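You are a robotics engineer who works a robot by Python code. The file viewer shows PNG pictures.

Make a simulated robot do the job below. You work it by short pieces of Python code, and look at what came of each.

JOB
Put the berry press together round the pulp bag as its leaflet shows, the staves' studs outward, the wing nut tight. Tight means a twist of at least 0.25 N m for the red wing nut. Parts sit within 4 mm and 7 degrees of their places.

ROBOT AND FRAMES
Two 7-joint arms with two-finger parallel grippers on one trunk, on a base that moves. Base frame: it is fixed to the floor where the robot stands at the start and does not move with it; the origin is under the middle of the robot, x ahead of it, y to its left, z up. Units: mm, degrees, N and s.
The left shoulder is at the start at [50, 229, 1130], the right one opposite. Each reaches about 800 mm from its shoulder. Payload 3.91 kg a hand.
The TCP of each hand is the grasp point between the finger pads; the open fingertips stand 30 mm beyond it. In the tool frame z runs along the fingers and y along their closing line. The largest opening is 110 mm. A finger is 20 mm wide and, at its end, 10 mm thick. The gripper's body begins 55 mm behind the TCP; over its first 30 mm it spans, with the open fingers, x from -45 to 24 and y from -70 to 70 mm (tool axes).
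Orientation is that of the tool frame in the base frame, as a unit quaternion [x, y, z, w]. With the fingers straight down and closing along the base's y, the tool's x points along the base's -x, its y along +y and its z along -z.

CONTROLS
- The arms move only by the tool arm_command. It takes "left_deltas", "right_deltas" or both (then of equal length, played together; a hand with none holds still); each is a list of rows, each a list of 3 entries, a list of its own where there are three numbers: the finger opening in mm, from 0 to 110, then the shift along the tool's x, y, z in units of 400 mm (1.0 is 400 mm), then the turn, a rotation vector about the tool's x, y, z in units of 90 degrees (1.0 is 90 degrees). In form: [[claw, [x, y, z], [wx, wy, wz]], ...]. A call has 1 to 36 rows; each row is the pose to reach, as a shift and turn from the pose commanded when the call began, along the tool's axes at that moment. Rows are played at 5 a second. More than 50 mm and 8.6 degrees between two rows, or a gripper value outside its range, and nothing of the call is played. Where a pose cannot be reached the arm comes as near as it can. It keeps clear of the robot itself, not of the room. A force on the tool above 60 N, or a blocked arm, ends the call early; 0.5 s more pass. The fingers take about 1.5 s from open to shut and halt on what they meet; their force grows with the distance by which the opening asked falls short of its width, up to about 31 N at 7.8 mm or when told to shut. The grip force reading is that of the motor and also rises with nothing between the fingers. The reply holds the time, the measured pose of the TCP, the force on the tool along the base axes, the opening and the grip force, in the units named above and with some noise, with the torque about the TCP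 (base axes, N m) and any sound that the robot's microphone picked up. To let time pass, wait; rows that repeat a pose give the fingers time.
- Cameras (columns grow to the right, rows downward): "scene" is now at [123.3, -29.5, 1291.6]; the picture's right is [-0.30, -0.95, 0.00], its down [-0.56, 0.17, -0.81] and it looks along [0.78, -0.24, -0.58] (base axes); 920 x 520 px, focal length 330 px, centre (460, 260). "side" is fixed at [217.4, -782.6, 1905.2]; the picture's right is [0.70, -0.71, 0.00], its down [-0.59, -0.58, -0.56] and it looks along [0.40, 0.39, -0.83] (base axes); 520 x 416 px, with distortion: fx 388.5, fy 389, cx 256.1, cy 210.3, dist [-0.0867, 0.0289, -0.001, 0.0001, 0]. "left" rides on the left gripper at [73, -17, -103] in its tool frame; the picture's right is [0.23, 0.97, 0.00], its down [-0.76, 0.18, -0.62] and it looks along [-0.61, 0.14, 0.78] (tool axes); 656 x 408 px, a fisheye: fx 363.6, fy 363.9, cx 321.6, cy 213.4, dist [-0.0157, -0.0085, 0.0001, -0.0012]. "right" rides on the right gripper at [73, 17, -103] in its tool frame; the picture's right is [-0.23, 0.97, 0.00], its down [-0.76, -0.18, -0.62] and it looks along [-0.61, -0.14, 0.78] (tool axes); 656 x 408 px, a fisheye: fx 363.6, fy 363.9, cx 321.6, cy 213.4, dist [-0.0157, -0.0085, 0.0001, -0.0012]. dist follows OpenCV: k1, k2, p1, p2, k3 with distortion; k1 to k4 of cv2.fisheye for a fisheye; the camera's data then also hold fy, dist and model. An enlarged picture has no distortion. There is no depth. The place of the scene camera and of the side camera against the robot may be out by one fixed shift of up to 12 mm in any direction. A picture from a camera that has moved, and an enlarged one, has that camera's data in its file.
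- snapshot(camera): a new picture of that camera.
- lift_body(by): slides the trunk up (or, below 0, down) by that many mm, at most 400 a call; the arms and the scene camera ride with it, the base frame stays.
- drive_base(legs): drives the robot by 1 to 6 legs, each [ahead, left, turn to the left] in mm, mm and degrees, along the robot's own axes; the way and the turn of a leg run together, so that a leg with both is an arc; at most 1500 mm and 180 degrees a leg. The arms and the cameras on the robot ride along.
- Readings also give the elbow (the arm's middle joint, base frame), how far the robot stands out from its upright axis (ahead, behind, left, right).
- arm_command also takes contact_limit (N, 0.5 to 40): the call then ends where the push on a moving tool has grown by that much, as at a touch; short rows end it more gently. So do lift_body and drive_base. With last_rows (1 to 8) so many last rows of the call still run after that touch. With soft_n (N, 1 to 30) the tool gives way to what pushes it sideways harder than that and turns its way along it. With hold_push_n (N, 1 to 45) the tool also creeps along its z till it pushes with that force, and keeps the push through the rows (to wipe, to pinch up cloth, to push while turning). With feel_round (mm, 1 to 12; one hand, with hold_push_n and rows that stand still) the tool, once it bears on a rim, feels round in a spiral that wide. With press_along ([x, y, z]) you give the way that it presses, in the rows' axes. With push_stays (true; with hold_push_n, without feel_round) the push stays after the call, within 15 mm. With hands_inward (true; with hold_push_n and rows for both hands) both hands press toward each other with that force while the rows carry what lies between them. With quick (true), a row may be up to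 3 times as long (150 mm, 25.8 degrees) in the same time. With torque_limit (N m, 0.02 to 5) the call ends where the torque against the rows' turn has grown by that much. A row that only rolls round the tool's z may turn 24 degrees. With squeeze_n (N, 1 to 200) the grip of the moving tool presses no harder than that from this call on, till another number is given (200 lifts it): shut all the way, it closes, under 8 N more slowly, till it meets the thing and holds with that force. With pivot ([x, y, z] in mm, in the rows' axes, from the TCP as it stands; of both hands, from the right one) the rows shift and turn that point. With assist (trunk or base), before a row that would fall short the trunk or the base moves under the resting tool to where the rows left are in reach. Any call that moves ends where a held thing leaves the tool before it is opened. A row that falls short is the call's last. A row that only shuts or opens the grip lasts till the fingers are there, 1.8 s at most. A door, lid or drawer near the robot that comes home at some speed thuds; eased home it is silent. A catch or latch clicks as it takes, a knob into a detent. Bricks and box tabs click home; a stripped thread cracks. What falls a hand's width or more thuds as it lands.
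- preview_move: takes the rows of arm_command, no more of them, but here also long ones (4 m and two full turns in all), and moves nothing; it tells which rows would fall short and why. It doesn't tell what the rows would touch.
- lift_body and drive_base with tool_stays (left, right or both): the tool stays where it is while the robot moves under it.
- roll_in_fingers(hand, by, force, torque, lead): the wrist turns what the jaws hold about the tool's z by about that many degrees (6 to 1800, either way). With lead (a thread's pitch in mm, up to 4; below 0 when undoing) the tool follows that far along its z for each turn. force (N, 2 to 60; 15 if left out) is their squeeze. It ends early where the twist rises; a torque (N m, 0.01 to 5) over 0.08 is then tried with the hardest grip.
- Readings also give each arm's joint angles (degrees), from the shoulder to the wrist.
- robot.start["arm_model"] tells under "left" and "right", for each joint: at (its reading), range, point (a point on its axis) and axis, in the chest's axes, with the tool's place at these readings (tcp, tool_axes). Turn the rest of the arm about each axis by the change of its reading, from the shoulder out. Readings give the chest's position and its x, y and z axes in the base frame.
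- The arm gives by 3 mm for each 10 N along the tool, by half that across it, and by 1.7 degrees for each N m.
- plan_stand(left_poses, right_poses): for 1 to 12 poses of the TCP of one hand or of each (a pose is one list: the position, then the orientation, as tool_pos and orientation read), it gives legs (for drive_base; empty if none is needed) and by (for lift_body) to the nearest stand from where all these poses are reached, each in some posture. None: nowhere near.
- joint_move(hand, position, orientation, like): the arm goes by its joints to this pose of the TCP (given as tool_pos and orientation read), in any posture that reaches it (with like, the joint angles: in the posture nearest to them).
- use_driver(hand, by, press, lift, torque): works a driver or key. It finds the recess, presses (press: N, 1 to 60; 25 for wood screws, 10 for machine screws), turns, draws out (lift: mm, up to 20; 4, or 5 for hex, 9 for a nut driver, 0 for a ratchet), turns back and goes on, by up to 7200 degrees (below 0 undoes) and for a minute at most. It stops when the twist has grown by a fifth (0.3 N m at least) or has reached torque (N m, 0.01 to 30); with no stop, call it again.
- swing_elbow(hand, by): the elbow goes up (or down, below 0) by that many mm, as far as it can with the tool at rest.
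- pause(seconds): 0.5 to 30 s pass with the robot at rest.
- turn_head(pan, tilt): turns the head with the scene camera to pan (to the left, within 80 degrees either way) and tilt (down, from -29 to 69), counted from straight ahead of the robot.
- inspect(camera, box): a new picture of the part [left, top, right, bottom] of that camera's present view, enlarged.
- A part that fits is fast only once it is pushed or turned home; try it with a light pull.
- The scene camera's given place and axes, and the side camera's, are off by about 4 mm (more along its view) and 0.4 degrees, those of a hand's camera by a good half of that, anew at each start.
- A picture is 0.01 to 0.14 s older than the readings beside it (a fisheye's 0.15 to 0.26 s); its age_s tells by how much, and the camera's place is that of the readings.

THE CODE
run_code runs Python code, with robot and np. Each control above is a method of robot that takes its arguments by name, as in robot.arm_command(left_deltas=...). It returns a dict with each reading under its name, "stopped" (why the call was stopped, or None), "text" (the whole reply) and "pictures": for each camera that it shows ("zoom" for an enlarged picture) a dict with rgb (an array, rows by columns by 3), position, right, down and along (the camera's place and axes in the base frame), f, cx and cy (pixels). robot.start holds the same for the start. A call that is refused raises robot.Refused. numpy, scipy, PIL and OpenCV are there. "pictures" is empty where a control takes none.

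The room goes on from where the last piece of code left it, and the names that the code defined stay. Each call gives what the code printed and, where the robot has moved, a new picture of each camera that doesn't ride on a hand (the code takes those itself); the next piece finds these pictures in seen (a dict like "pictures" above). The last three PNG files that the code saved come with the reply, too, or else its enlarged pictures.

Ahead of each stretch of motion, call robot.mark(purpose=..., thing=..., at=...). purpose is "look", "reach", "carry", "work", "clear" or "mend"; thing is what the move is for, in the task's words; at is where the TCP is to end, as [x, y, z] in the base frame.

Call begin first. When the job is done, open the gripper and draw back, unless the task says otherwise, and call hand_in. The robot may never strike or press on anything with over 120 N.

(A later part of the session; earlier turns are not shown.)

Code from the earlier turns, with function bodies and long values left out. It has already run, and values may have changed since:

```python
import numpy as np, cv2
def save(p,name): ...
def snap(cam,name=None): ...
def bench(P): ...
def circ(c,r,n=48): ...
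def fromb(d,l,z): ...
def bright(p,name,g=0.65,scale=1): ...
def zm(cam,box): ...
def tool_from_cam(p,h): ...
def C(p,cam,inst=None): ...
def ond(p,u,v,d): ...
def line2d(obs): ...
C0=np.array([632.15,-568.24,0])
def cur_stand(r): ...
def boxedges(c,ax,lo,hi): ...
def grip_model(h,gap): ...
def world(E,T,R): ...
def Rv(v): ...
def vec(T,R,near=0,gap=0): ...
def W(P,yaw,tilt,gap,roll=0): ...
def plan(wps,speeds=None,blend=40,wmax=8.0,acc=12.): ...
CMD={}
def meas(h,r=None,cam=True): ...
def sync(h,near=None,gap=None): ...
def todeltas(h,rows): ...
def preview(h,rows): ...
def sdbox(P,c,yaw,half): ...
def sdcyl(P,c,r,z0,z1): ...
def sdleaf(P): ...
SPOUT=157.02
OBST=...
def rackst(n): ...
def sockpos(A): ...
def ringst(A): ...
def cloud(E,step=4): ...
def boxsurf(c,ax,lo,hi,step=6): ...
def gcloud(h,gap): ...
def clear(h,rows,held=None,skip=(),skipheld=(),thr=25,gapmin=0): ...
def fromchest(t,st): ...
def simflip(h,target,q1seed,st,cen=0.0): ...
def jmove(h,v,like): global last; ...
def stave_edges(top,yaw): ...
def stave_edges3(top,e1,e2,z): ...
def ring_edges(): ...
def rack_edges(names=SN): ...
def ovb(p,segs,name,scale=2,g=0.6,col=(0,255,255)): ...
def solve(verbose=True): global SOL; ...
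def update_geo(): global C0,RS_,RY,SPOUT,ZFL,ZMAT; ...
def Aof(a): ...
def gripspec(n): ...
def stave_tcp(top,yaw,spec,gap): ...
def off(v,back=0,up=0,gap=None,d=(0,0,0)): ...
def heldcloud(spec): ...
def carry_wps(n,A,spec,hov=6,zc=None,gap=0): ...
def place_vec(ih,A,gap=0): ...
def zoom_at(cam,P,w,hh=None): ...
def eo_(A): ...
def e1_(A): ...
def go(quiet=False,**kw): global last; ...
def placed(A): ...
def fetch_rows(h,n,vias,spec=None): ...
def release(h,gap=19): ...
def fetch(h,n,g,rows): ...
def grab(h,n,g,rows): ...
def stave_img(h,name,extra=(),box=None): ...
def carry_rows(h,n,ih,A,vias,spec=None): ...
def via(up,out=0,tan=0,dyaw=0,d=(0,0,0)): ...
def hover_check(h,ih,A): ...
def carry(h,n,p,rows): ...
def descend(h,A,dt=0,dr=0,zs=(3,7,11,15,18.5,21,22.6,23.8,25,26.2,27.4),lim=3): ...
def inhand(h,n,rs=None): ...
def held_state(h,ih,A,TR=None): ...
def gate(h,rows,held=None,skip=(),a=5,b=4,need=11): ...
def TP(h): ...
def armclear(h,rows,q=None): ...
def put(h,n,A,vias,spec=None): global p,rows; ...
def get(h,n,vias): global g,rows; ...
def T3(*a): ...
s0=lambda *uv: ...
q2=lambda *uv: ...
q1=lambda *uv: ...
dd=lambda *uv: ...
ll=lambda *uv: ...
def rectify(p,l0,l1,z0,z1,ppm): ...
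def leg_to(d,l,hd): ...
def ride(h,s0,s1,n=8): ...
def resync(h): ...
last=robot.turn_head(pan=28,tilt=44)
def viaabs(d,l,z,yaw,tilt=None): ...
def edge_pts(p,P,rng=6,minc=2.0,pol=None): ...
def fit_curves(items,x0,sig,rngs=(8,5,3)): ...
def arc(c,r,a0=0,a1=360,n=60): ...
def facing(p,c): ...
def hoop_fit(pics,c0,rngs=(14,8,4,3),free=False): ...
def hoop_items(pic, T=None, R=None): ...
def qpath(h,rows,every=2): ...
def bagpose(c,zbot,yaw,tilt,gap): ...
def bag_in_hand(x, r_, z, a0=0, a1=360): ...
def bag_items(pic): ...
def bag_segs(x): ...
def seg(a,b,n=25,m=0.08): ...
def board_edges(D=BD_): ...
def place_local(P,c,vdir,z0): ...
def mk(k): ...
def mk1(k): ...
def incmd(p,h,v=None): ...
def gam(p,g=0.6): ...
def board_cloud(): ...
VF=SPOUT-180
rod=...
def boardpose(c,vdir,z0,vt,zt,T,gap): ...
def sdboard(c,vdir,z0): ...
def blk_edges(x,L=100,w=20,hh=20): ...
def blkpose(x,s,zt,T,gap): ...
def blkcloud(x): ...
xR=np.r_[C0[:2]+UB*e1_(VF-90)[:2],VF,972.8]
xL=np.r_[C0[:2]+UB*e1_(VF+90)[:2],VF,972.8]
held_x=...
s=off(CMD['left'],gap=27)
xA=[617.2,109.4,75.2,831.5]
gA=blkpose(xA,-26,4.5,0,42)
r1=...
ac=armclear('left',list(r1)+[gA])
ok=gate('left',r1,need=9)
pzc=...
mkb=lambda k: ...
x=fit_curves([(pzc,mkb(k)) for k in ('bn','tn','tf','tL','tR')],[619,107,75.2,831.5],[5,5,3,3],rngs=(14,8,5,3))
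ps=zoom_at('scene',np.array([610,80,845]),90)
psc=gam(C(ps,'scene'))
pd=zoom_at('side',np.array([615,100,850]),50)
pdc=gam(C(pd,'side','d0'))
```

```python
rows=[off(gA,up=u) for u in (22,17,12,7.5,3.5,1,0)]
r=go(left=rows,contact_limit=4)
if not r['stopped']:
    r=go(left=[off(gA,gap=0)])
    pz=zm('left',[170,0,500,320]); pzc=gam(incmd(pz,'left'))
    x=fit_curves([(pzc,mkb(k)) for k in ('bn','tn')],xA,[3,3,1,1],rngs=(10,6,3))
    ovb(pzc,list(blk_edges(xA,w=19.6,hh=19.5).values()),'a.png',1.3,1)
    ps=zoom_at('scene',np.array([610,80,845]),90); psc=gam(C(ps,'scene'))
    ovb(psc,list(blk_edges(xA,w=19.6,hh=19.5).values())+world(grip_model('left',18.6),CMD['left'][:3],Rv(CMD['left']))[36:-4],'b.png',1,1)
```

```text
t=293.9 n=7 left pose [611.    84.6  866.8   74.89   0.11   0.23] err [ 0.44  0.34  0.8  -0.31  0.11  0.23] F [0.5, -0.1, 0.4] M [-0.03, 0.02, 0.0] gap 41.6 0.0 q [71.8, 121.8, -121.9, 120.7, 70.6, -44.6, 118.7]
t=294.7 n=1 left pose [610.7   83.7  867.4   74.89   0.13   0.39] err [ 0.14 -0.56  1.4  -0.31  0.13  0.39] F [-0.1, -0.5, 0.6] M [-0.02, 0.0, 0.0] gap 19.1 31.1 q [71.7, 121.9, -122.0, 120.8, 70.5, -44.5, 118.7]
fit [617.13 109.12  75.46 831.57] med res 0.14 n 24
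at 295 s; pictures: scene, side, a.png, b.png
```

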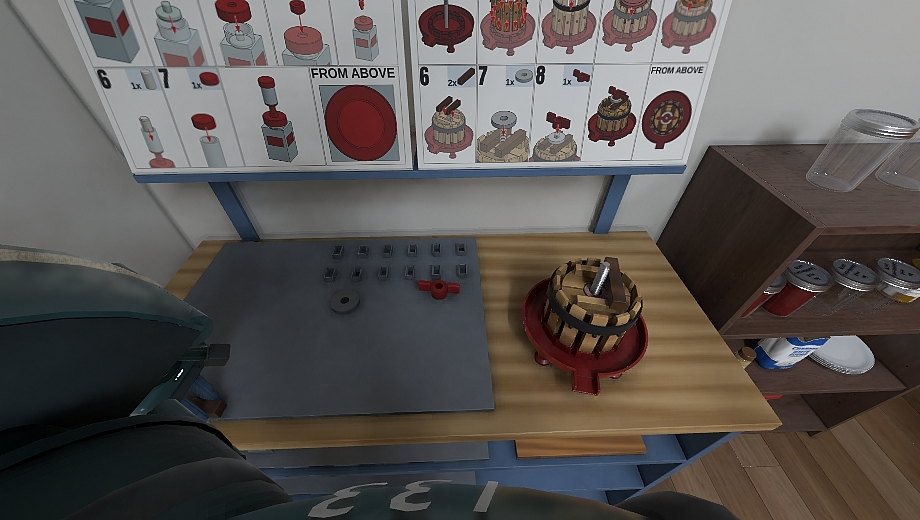

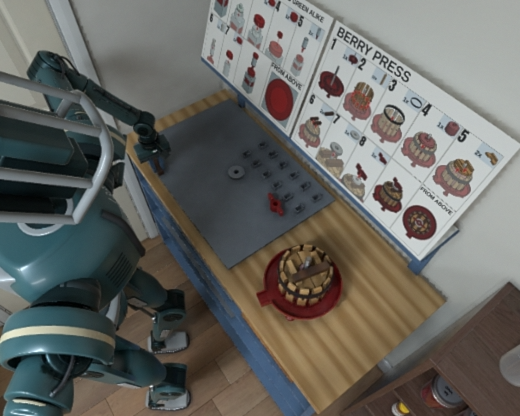

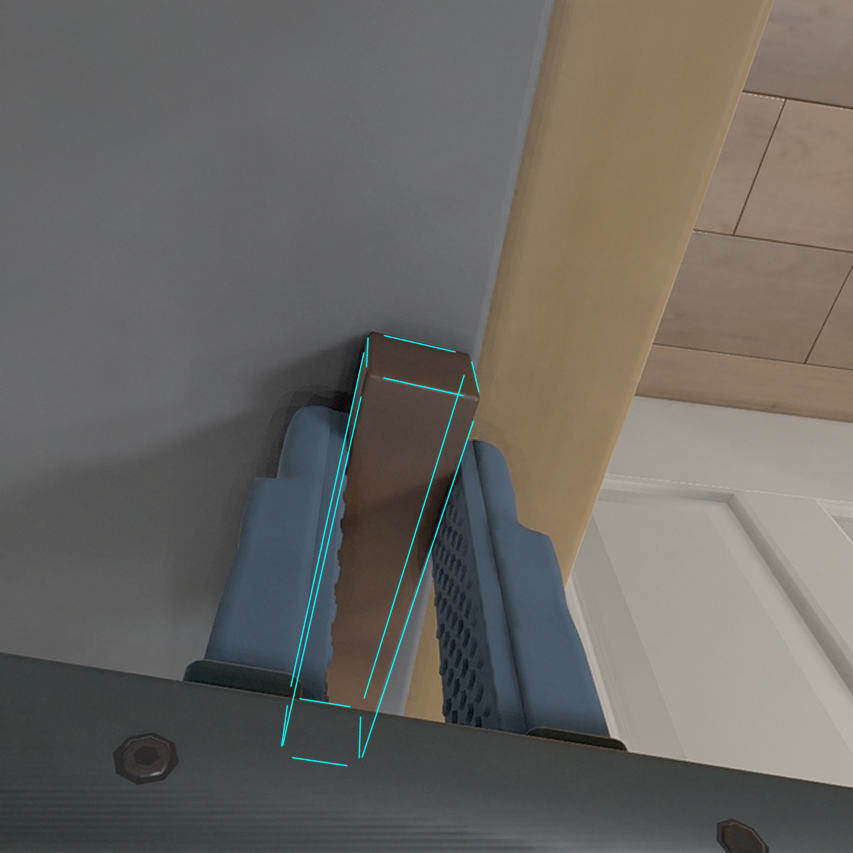

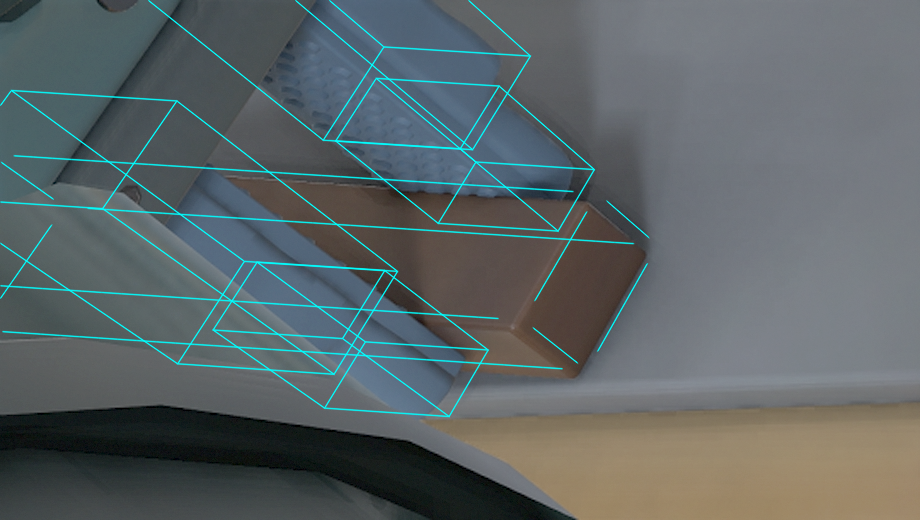

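```python
g=CMD['left'].copy(); OBST.pop('blockA',None)
xAg=[617.15,109.2,75.2,831.5]
heldK=(blkcloud(xAg)-g[:3])@Rv(g); cK=(np.array([xAg[0],xAg[1],xAg[3]])-g[:3])@Rv(g)
pL=W([0,0,0],VF,0,0); pL[:3]=np.array([xL[0],xL[1],972.8])-Rv(pL)@cK; print(pL,bench(pL[:3]))
rowsK=plan([off(g,gap=0),off(g,up=45,gap=0),W(fromb(700,50,965),52,0,0),W(fromb(700,-310,1040),-17,0,0),off(pL,up=27,d=e1_(VF+90)*22),off(pL,up=14,d=e1_(VF+90)*0.7)],[18,36,42,28,11],blend=[22,60,55,12],acc=8)
qpath('left',rowsK,2); ac=armclear('left',rowsK); print(ac)
rk=[off(v,gap=19) for v in rowsK]; ok=gate('left',rk,heldK,need=9)
print(clear('left',[off(pL,up=14,gap=19),off(pL,gap=19),off(pL,gap=26)],heldK,thr=12))
if ok and ac[1]>4:
    robot.mark(purpose='carry',thing='second block',at=pL[:3].round(1).tolist())
    r=go(left=list(rowsK)+[rowsK[-1]])
    hx=held_x(CMD['left'],cK)
    pz=zm('left',[170,0,500,320]); pzc=gam(incmd(pz,'left'),0.8)
    ovb(pzc,list(blk_edges(hx,hh=19.5).values())+list(blk_edges(xR,hh=19.5).values())+rod[:2],'a.png',1.3,1)
    pd=zoom_at('side',np.r_[C0[:2],985],70); pdc=gam(C(pd,'side','d0'),0.8)
    ovb(pdc,list(blk_edges(hx,hh=19.5).values())+rod[:2],'b.png',1.5,1)
```

```text
[ 616.23 -537.54 1007.3   -22.96    0.      0.      0.  ] [ 694.7  -431.38 1007.3 ]
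0 [589. 181. 872.] [75.  0.] [  71.  122. -121.  121.   72.  -45.  118.] dq 1.0 0.0
2 [591. 179. 904.] [75.  0.] [  69.  126. -114.  125.   76.  -50.  115.] dq 4.0 0.0
4 [625. 139. 929.] [68.  0.] [  69.  121. -105.  127.   78.  -57.  116.] dq 4.0 0.0
6 [668.  88. 949.] [59.  0.] [ 71. 111. -97. 126.  80. -66. 115.] dq 5.0 0.0
8 [697.  24. 970.] [47.  0.] [ 73.  99. -91. 125.  82. -74. 114.] dq 6.0 0.0
10 [700. -54. 987.] [32.  0.] [ 75.  86. -87. 126.  82. -81. 112.] dq 7.0 0.0
12 [ 700. -133. 1003.] [17.  0.] [ 78.  71. -85. 123.  83. -86. 109.] dq 8.0 0.0
14 [ 700. -212. 1020.] [2. 0.] [ 81.  55. -84. 116.  84. -90. 101.] dq 8.0 0.0
16 [ 700. -289. 1034.] [-12.   0.] [ 84.  41. -85. 105.  86. -92.  91.] dq 7.0 0.0
18 [ 700. -352. 1038.] [-19.   0.] [ 85.  29. -85.  94.  86. -93.  84.] dq 6.0 0.0
20 [ 700. -402. 1035.] [-22.   0.] [ 86.  20. -86.  83.  86. -92.  80.] dq 5.0 0.0
22 [ 696. -426. 1024.] [-23.   0.] [ 85.  15. -87.  77.  85. -91.  79.] dq 2.0 0.0
({}, 17, array([ 85.,  14., -87.,  76.,  85., -90.,  78.]), array([ 686., -130., 1212.]))
gate True 24 {'mat': (10.7, 0.0), 'held:mat': (6.2, 0.0), 'rod': (8.0, 23.0), 'held:boardF': (14.0, 23.0), 'held:boardN': (14.0, 23.0), 'held:rod': (4.4, 23.0), 'held:r127': (21.2, 22.5), 'held:r97': (16.1, 23.0), 'held:r-173': (21.2, 22.5), 'held:r-143': (16.1, 23.0), 'boardN': (18.5, 23.0), 'blockR': (14.8, 23.0), 'r-173': (21.4, 23.0), 'held:r67': (19.0, 23.0), 'held:r-113': (19.0, 23.0), 'r-143': (23.3, 23.0), 'held:blockR': (24.3, 23.0)} mid {} every row is in reach
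{'rod': (5.8, 1.5), 'held:rod': (3.7, 0.0), 'boardN': (4.5, 1.0), 'held:r97': (2.3, 2.0), 'held:r-143': (2.3, 2.0), 'held:boardF': (0.0, 1.0), 'held:boardN': (0.0, 1.0), 'r-173': (7.4, 2.0), 'held:r67': (10.3, 1.0), 'held:r-113': (10.3, 1.0), 'blockR': (10.6, 2.0)}
t=299.9 n=25 left pose [ 616.8  -537.5  1022.    -23.18    0.27    0.18] err [ 0.29 -0.6   0.7  -0.22  0.27  0.18] F [0.1, 0.6, 0.3] M [0.02, 0.01, -0.01] gap 19.1 30.3 q [85.5, 14.4, -87.7, 76.9, 85.2, -89.9, 78.6]
at 300 s; pictures: scene, side, a.png, b.png
```

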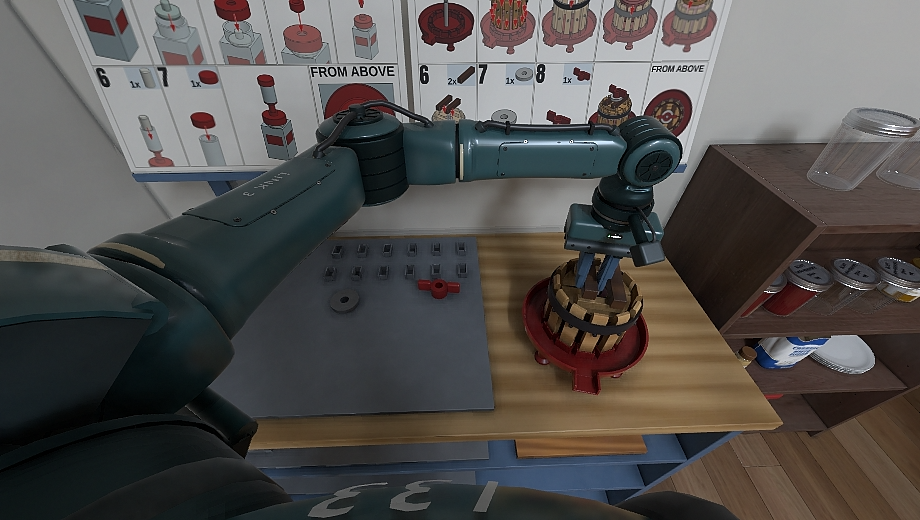

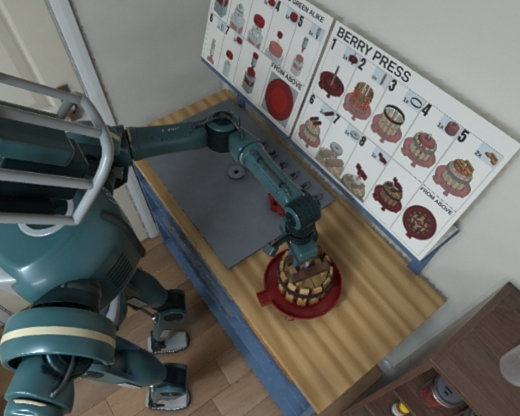

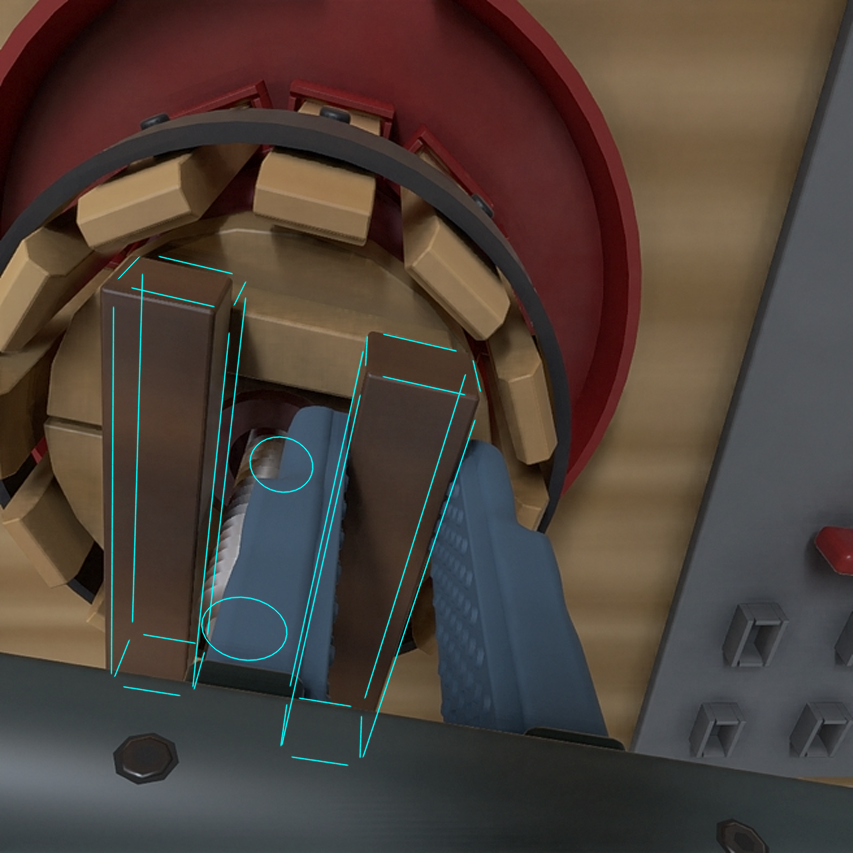

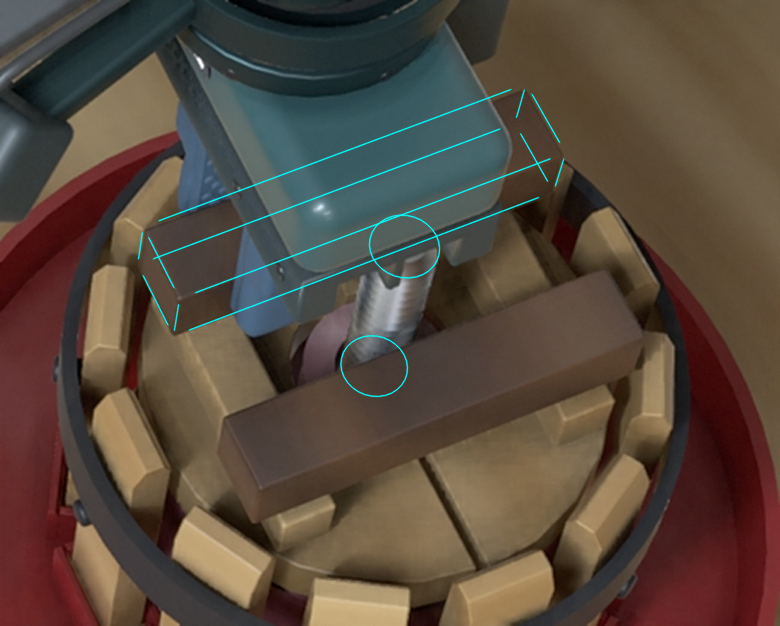

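```python
rows=[off(pL,up=u) for u in (10.5,7.5,4.8,2.6,1.1,0,-1,-2)]
r=go(left=rows,contact_limit=3)
print(CMD['left'],pL)
pd=zoom_at('side',np.r_[C0[:2],985],70); pdc=gam(C(pd,'side','d0'),0.8)
ovb(pdc,list(blk_edges(xL,hh=19.5).values())+rod[:2],'b.png',1.5,1)
pz=zm('left',[170,0,500,320]); pzc=gam(incmd(pz,'left'),0.8)
ovb(pzc,list(blk_edges(xL,hh=19.5).values())+list(blk_edges(xR,hh=19.5).values())+rod[:2],'a.png',1.3,1)
print(SOL['washer'],SOL['nut'])
```

```text
t=302.1 n=8 left pose [ 615.6  -537.4  1009.6   -23.18    0.27    0.18] err [-0.63  0.14  0.01 -0.22  0.27  0.18] F [0.4, 0.5, 0.1] M [0.04, 0.04, -0.02] gap 19.1 31.2 q [84.2, 14.3, -88.1, 76.6, 84.2, -88.9, 78.6]
  >> ["stopped in row 8 (left hand): the force on the tool changed by as much as was asked; the commanded pose now lies on the row's line, as far along as the tool got"]
[ 616.23 -537.54 1009.59  -22.96    0.      0.      0.  ] [ 616.23 -537.54 1007.3   -22.96    0.      0.      0.  ]
[ 795.54 -121.57  841.13] [ 784.2  -319.63  855.54]
at 302 s; pictures: scene, side, b.png, a.png
```

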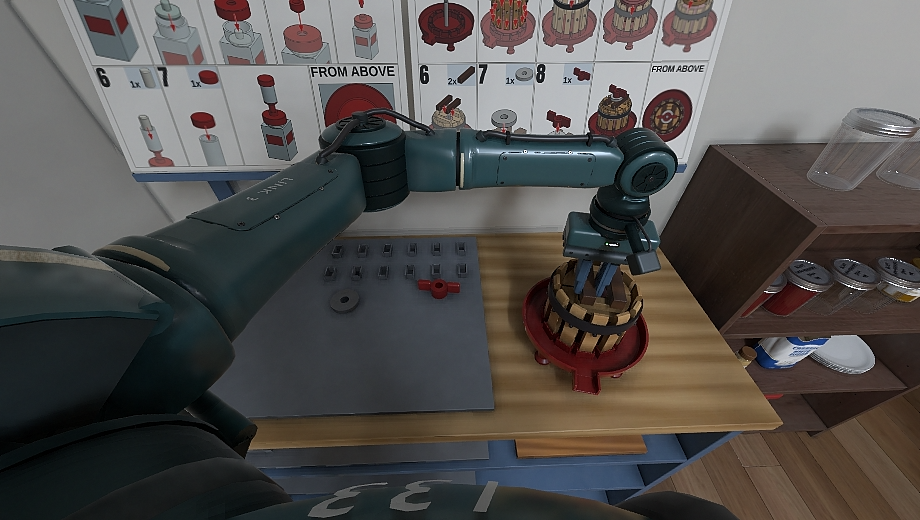

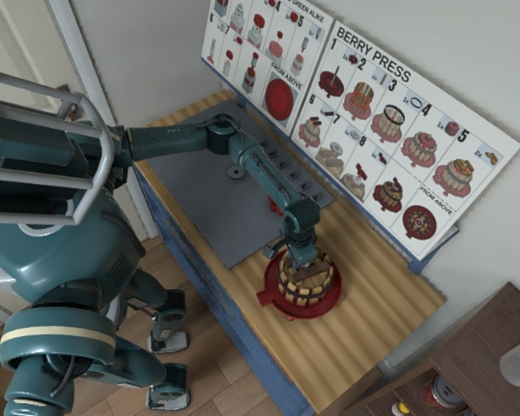

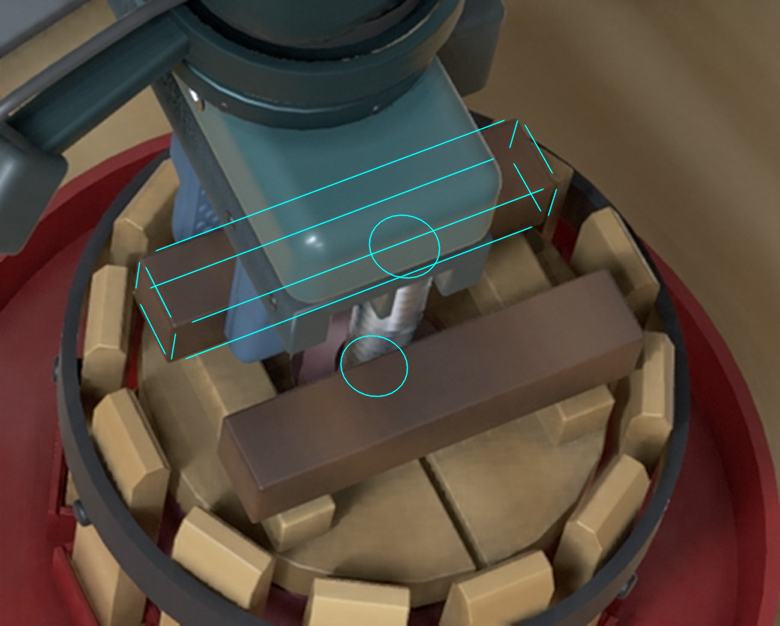

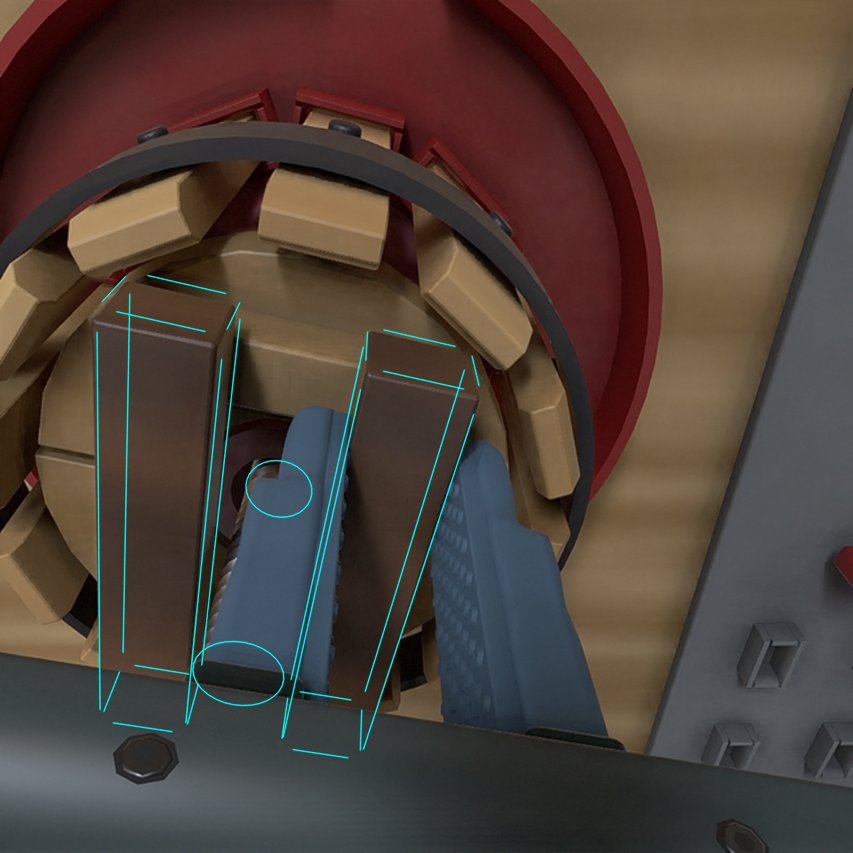

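```python
for i in range(3):
    print(vec(*tool_from_cam(snap('left'),'left'),-23)[:6])
ps=zoom_at('scene',np.array([795.5,-121.6,838]),80); psW=gam(C(ps,'scene'))
wtop=lambda x:circ([x[0],x[1],x[2]],x[3],60)
whole=lambda x:circ([x[0],x[1],x[2]],x[4],30)
wbot=lambda x:arc([x[0],x[1],831.5],x[3],110,250,30)
xw=fit_curves([(psW,wtop),(psW,whole),(psW,wbot)],[795.3,-121.5,842,28.7,9],[3,3,2,2,2],rngs=(8,5,3))
ovb(psW,[wtop(xw),whole(xw),wbot(xw)],'a.png',1,1)
pn=zoom_at('scene',np.array([784,-319.6,850]),80); psN=gam(C(pn,'scene'),0.7); save(psN,'b.png')
pn2=zoom_at('side',np.array([784,-319.6,850]),50); pdN=gam(C(pn2,'side','d0'),0.7); bright(pdN,'c.png',1,1.5)
```

```text
[ 613.97 -537.35 1008.96  -23.11    0.32    0.16]
[ 613.97 -537.35 1008.96  -23.11    0.32    0.16]
[ 613.97 -537.35 1008.96  -23.11    0.32    0.16]
fit [ 794.84 -121.14  841.52   28.99    8.95] med res 0.23 n 126
at 302 s; pictures: a.png, b.png, c.png
```

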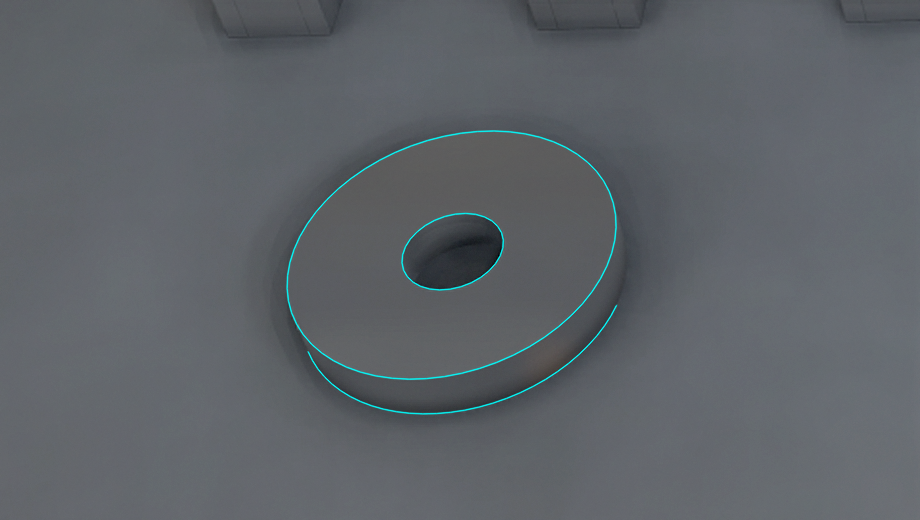

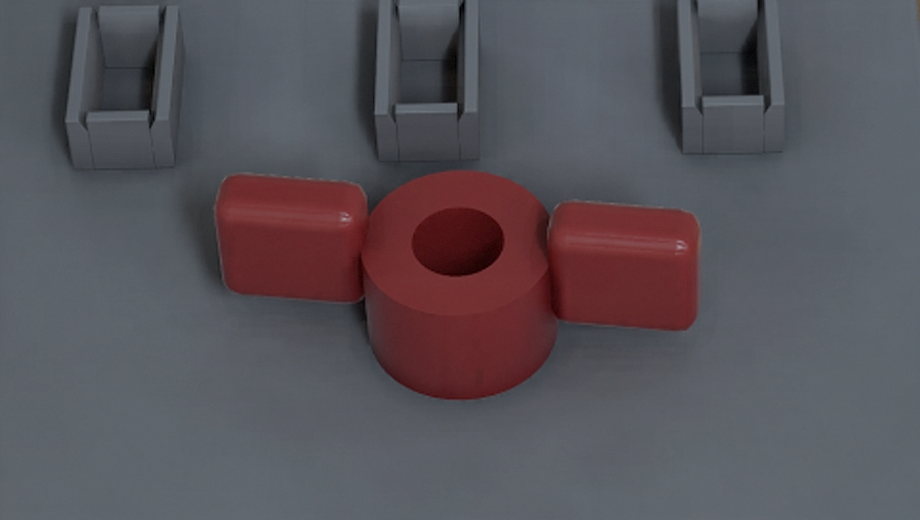

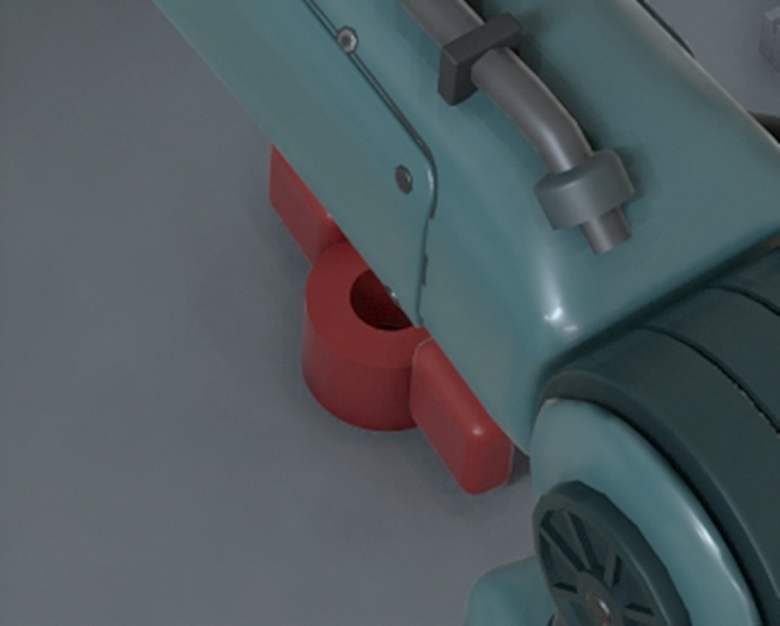

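```python
CMD['left'][2]=1008.8
OBST['blockL']=lambda P,x=xL.copy(): sdbox(P,[x[0],x[1],x[3]+9.75],x[2],np.array([50,9.8,9.75]))
xw=np.array([795.0,-121.3,841.5])
gW=W([xw[0],xw[1],863.8],-15,0,78)
s=off(CMD['left'],gap=26)
r1=plan([s,off(s,up=22),off(s,up=42,d=e1_(SPOUT)*5),W(fromb(720,-310,1040),-21,0,45),W(fromb(795,-20,950),-15,0,78),off(gW,up=50),off(gW,up=18)],[11,18,34,42,24,12],blend=[8,16,60,40,18],acc=8)
qpath('left',r1,2); ac=armclear('left',list(r1)+[gW]); print(ac); print(clear('left',[r1[-1],gW],thr=40))
ok=gate('left',r1,need=9)
if ok:
    robot.mark(purpose='clear',thing='second block',at=off(s,up=22)[:3].round(1).tolist())
    release('left',26); print(last['left_finger_gap'],last['left_force'])
    robot.mark(purpose='reach',thing='washer',at=gW[:3].round(1).tolist())
    r=go(left=list(r1)+[r1[-1]])
    pz=zm('left',[170,0,500,300]); pzc=gam(incmd(pz,'left'))
    wv=[circ(xw,29,60),circ(xw,9,30)]
    ovb(pzc,wv,'a.png',1.3,1)
    pz=zoom_at('scene',np.r_[C0[:2],975],140)
    ovb(C(pz,'scene'),list(blk_edges(xR,hh=19.5).values())+list(blk_edges(xL,hh=19.5).values()),'b.png',1,0.8)
```

```text
0 [ 695. -431. 1015.] [-23.   0.] [ 85.  14. -88.  76.  85. -90.  78.] dq 1.0 0.0
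2 [ 692. -431. 1040.] [-23.   0.] [ 87.  14. -87.  77.  87. -92.  79.] dq 1.0 0.0
4 [ 701. -387. 1047.] [-22.   0.] [ 88.  23. -87.  86.  88. -92.  81.] dq 5.0 0.0
6 [ 718. -320. 1039.] [-21.   0.] [ 87.  35. -87.  96.  88. -91.  80.] dq 6.0 0.0
8 [ 737. -246. 1020.] [-20.   0.] [ 85.  48. -88. 104.  86. -89.  76.] dq 7.0 0.0
10 [ 756. -169.  996.] [-18.   0.] [ 82.  61. -89. 108.  84. -85.  68.] dq 6.0 0.0
12 [776. -93. 973.] [-17.   0.] [ 79.  72. -90. 107.  83. -81.  58.] dq 5.0 0.0
14 [794. -24. 948.] [-15.   0.] [ 76.  80. -92. 103.  84. -75.  48.] dq 5.0 0.0
16 [803.   5. 913.] [-15.   0.] [ 72.  81. -94.  98.  84. -69.  43.] dq 3.0 0.0
18 [804.   8. 888.] [-15.   0.] [ 69.  79. -95.  95.  83. -65.  43.] dq 2.0 0.0
({'shelf': (28, 17)}, 22, array([ 66.,  77., -96.,  93.,  83., -62.,  43.]), array([ 614.,  191., 1199.]))
{'shelf': (31.1, 0.5), 'mat': (2.9, 1.0), 'washer': (10.0, 1.0)}
gate True 20 {'rod': (5.9, 0.0), 'r157': (21.3, 0.0), 'r-173': (14.4, 0.0), 'r-143': (17.6, 0.0), 'boardN': (11.9, 0.0), 'blockR': (10.6, 0.0), 'blockL': (3.2, 0.5), 'washer': (13.3, 19.0), 'mat': (20.9, 19.0)} mid {} every row is in reach
26.0 [0.9, 0.8, 0.1]
t=307.2 n=21 left pose [ 795.   -122.    882.    -15.06    0.02    0.11] err [ 0.   -0.7   0.2  -0.06  0.02  0.11] F [-0.1, 0.1, 0.5] M [-0.02, 0.0, -0.02] gap 76.9 0.0 q [69.0, 78.7, -95.6, 95.0, 83.2, -64.3, 42.5]
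at 307 s; pictures: scene, side, a.png, b.png
```

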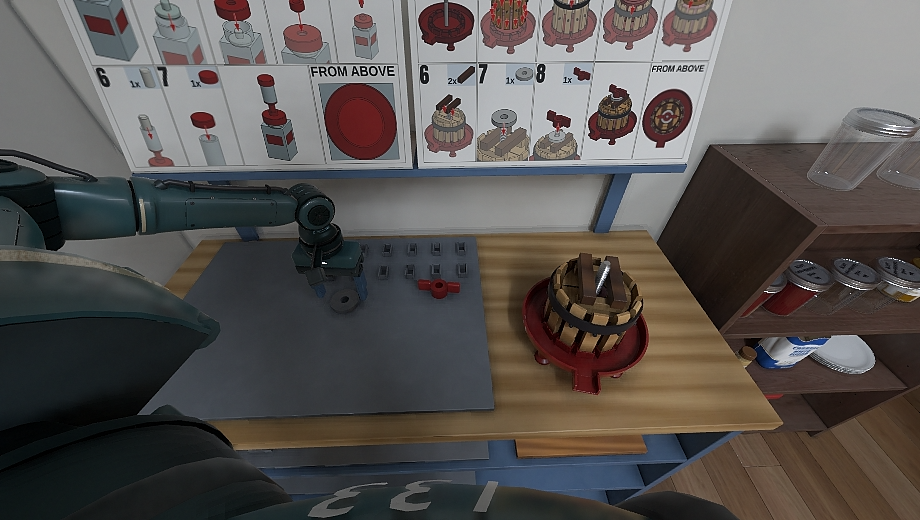

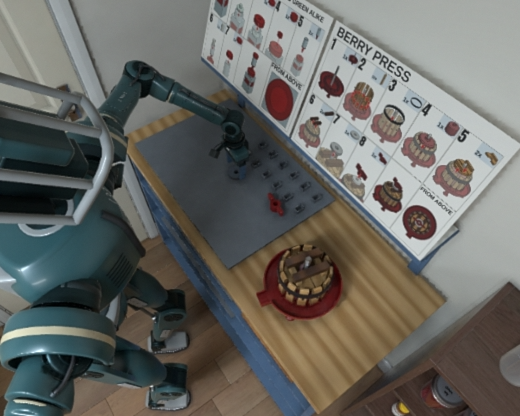

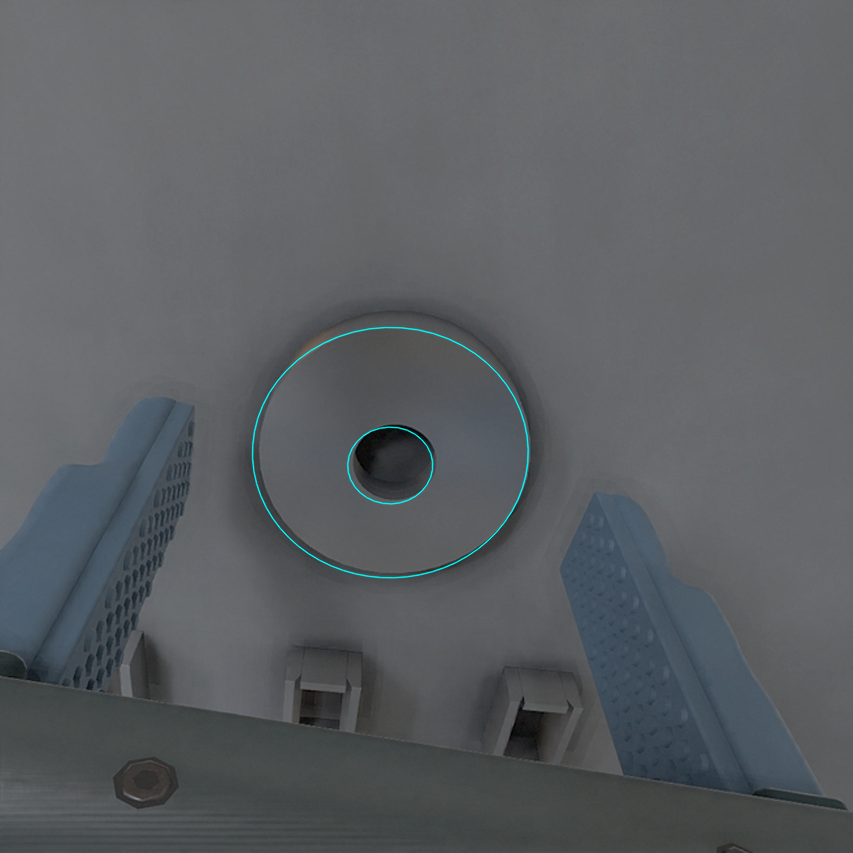

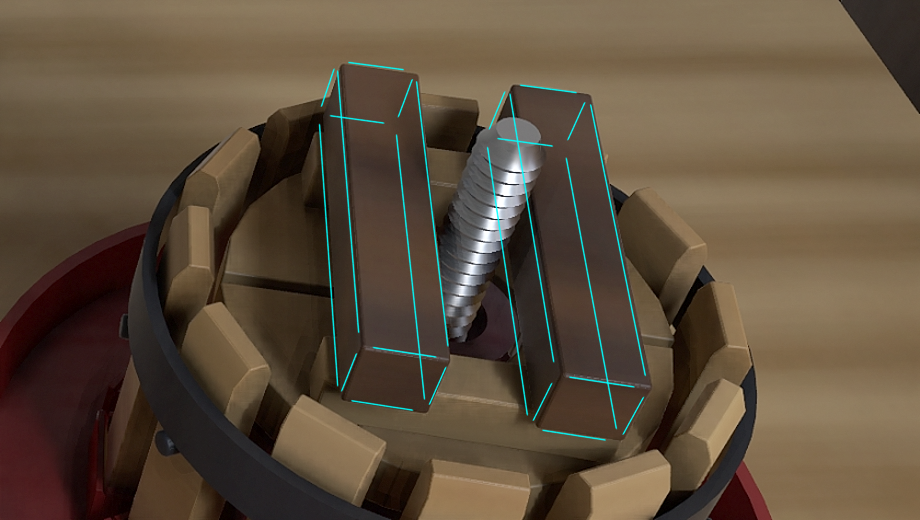

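```python
rows=[off(gW,up=u) for u in (14,10,6,2.8,0.8,0)]
r=go(left=rows,contact_limit=4)
if not r['stopped']:
    r=go(left=[off(gW,gap=0)])
    pz=zm('left',[190,40,470,300]); pzW=gam(incmd(pz,'left'))
    xg=fit_curves([(pzW,lambda x:arc(x[:3],29,-100,70,40)),(pzW,lambda x:circ(x[:3],9,30))],xw,[3,3,2],rngs=(10,6,3))
    ovb(pzW,[circ(xg,29,60),circ(xg,9,30)],'a.png',1.3,1)
    pn2=zoom_at('side',np.array([784,-319.6,850]),50); pdN=gam(C(pn2,'side','d0'),0.7); bright(pdN,'c.png',1,1.5)
```

```text
t=308.6 n=6 left pose [ 795.4  -121.2   864.    -15.06    0.02    0.11] err [ 0.4   0.1   0.2  -0.06  0.02  0.11] F [-0.2, -1.0, 0.0] M [-0.03, 0.01, 0.02] gap 76.9 0.0 q [67.0, 77.2, -96.3, 93.0, 82.8, -61.7, 42.3]
t=309.8 n=1 left pose [ 795.4  -121.1   864.    -15.06    0.02    0.11] err [ 0.4   0.2   0.2  -0.06  0.02  0.11] F [0.1, 0.1, 0.4] M [-0.05, -0.02, 0.0] gap 56.6 30.8 q [67.0, 77.2, -96.2, 93.0, 82.8, -61.6, 42.3]
fit [ 795.69 -121.29  839.77] med res 0.22 n 74
at 310 s; pictures: scene, side, a.png, c.png
```

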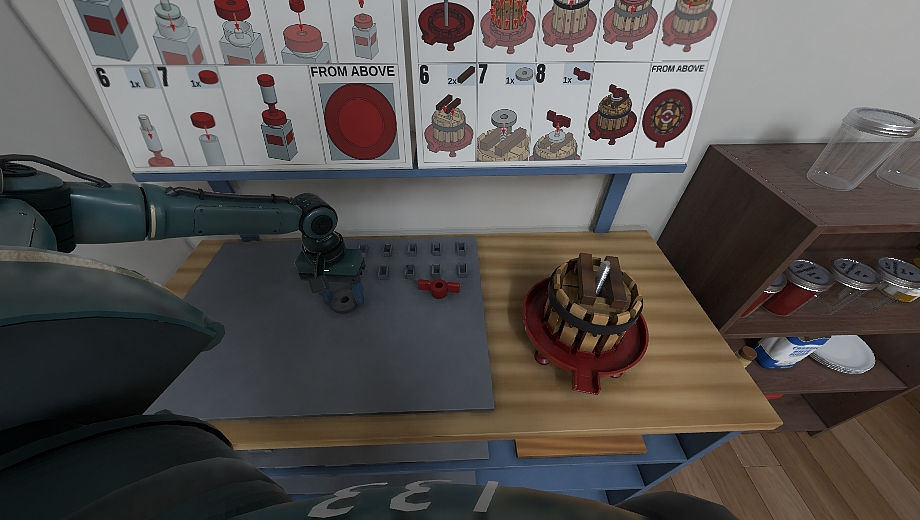

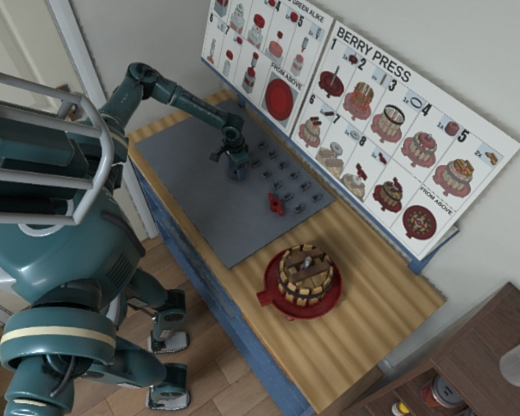

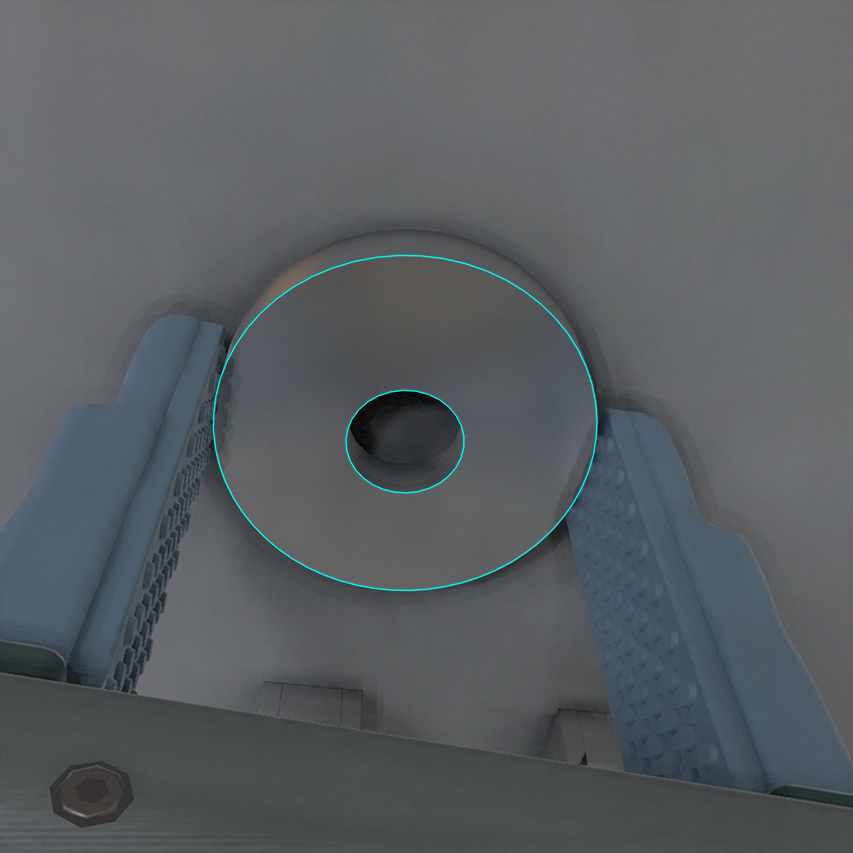

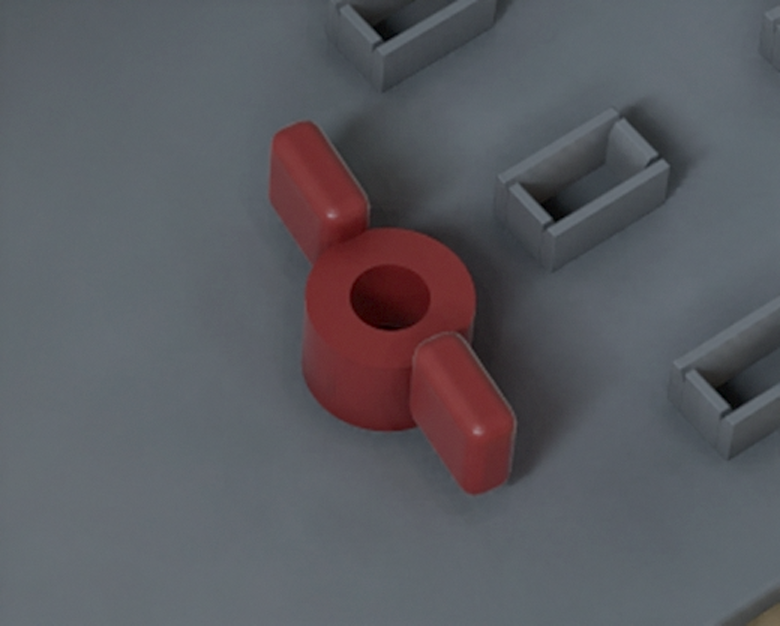

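```python
g=CMD['left'].copy(); OBST.pop('washer',None)
heldW=np.vstack([circ([0,0,z],r_,24) for z in (22.3,32.3) for r_ in (9,19,29)])
pW=W([C0[0],C0[1],992.4+32.3],-23,0,0); hW=off(pW,up=1020.8+7-992.4); print(pW,hW)
rowsW=plan([off(g,gap=0),off(g,up=45,gap=0),W(fromb(745,-260,1045),-20,0,0),off(hW,up=17,d=e1_(VF+90)*45),off(hW,up=10),hW],[18,40,36,16,8],blend=[25,60,35,8],acc=8)
qpath('left',rowsW,2); ac=armclear('left',rowsW); print(ac)
rk=[off(v,gap=57) for v in rowsW]; ok=gate('left',rk,heldW,need=9)
if ok and ac[1]>4:
    robot.mark(purpose='carry',thing='washer',at=pW[:3].round(1).tolist())
    r=go(left=list(rowsW)+[rowsW[-1]]*2)
    pz=zm('left',[190,40,470,300]); pzc=gam(incmd(pz,'left'),0.8)
    top=CMD['left'][:3]-[0,0,22.3]
    tip=[circ(np.r_[C0[:2],1020.8],5,30),circ(np.r_[C0[:2],1017.5],8,30)]
    ovb(pzc,[circ(top,29,60),circ(top,9,30)]+tip,'a.png',1.3,1)
    pz=zoom_at('scene',np.r_[C0[:2],1025],110); ovb(C(pz,'scene'),[circ(top,29,60),circ(top,9,30),circ(top-[0,0,10],29,60)]+tip,'b.png',1,0.8)
    pd=zoom_at('side',np.r_[C0[:2],1025],50); ovb(C(pd,'side','d0'),[circ(top,29,60),circ(top,9,30),circ(top-[0,0,10],29,60)]+tip,'c.png',1.5,0.8)
```

```text
[ 631.52 -567.59 1024.7   -23.      0.      0.      0.  ] [ 631.52 -567.59 1060.1   -23.      0.      0.      0.  ]
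0 [804.   8. 870.] [-15.   0.] [ 67.  78. -96.  94.  83. -62.  43.] dq 1.0 0.0
2 [803.   5. 903.] [-15.   0.] [ 70.  80. -93.  97.  83. -68.  43.] dq 3.0 0.0
4 [792. -46. 937.] [-16.   0.] [ 74.  77. -91. 103.  82. -75.  51.] dq 5.0 0.0
6 [ 777. -115.  971.] [-17.   0.] [ 78.  69. -88. 106.  83. -82.  60.] dq 4.0 0.0
8 [ 762. -184. 1006.] [-19.   0.] [ 82.  58. -86. 106.  85. -88.  68.] dq 5.0 0.0
10 [ 748. -253. 1038.] [-20.   0.] [ 85.  47. -85. 101.  87. -92.  74.] dq 6.0 0.0
12 [ 737. -322. 1058.] [-21.   0.] [ 88.  34. -85.  92.  88. -94.  76.] dq 6.0 0.0
14 [ 729. -389. 1072.] [-22.   0.] [ 90.  22. -85.  80.  89. -95.  75.] dq 6.0 0.0
16 [ 720. -435. 1074.] [-23.   0.] [ 91.  13. -86.  70.  89. -94.  73.] dq 4.0 0.0
18 [ 715. -459. 1066.] [-23.   0.] [ 90.   8. -87.  64.  89. -93.  72.] dq 2.0 0.0
({'shelf': (30, 2)}, 20, array([ 90.,   8., -87.,  64.,  89., -93.,  73.]), array([ 675., -161., 1237.]))
gate True 20 {'mat': (8.7, 0.0), 'held:mat': (6.4, 0.0), 'rod': (22.8, 16.5), 'held:rod': (7.8, 19.0)} mid {'rod': (23.9, 10.0), 'held:rod': (23.6, 10.0)} every row is in reach
t=314.5 n=22 left pose [ 630.3  -567.8  1059.7   -22.96    0.11   -0.02] err [-1.22 -0.21 -0.4   0.04  0.11 -0.02] F [-0.2, -0.4, -2.5] M [0.03, 0.01, 0.02] gap 56.6 31.1 q [89.0, 8.1, -84.9, 64.6, 86.9, -94.0, 72.9]
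at 315 s; pictures: scene, side, a.png, b.png, c.png
```

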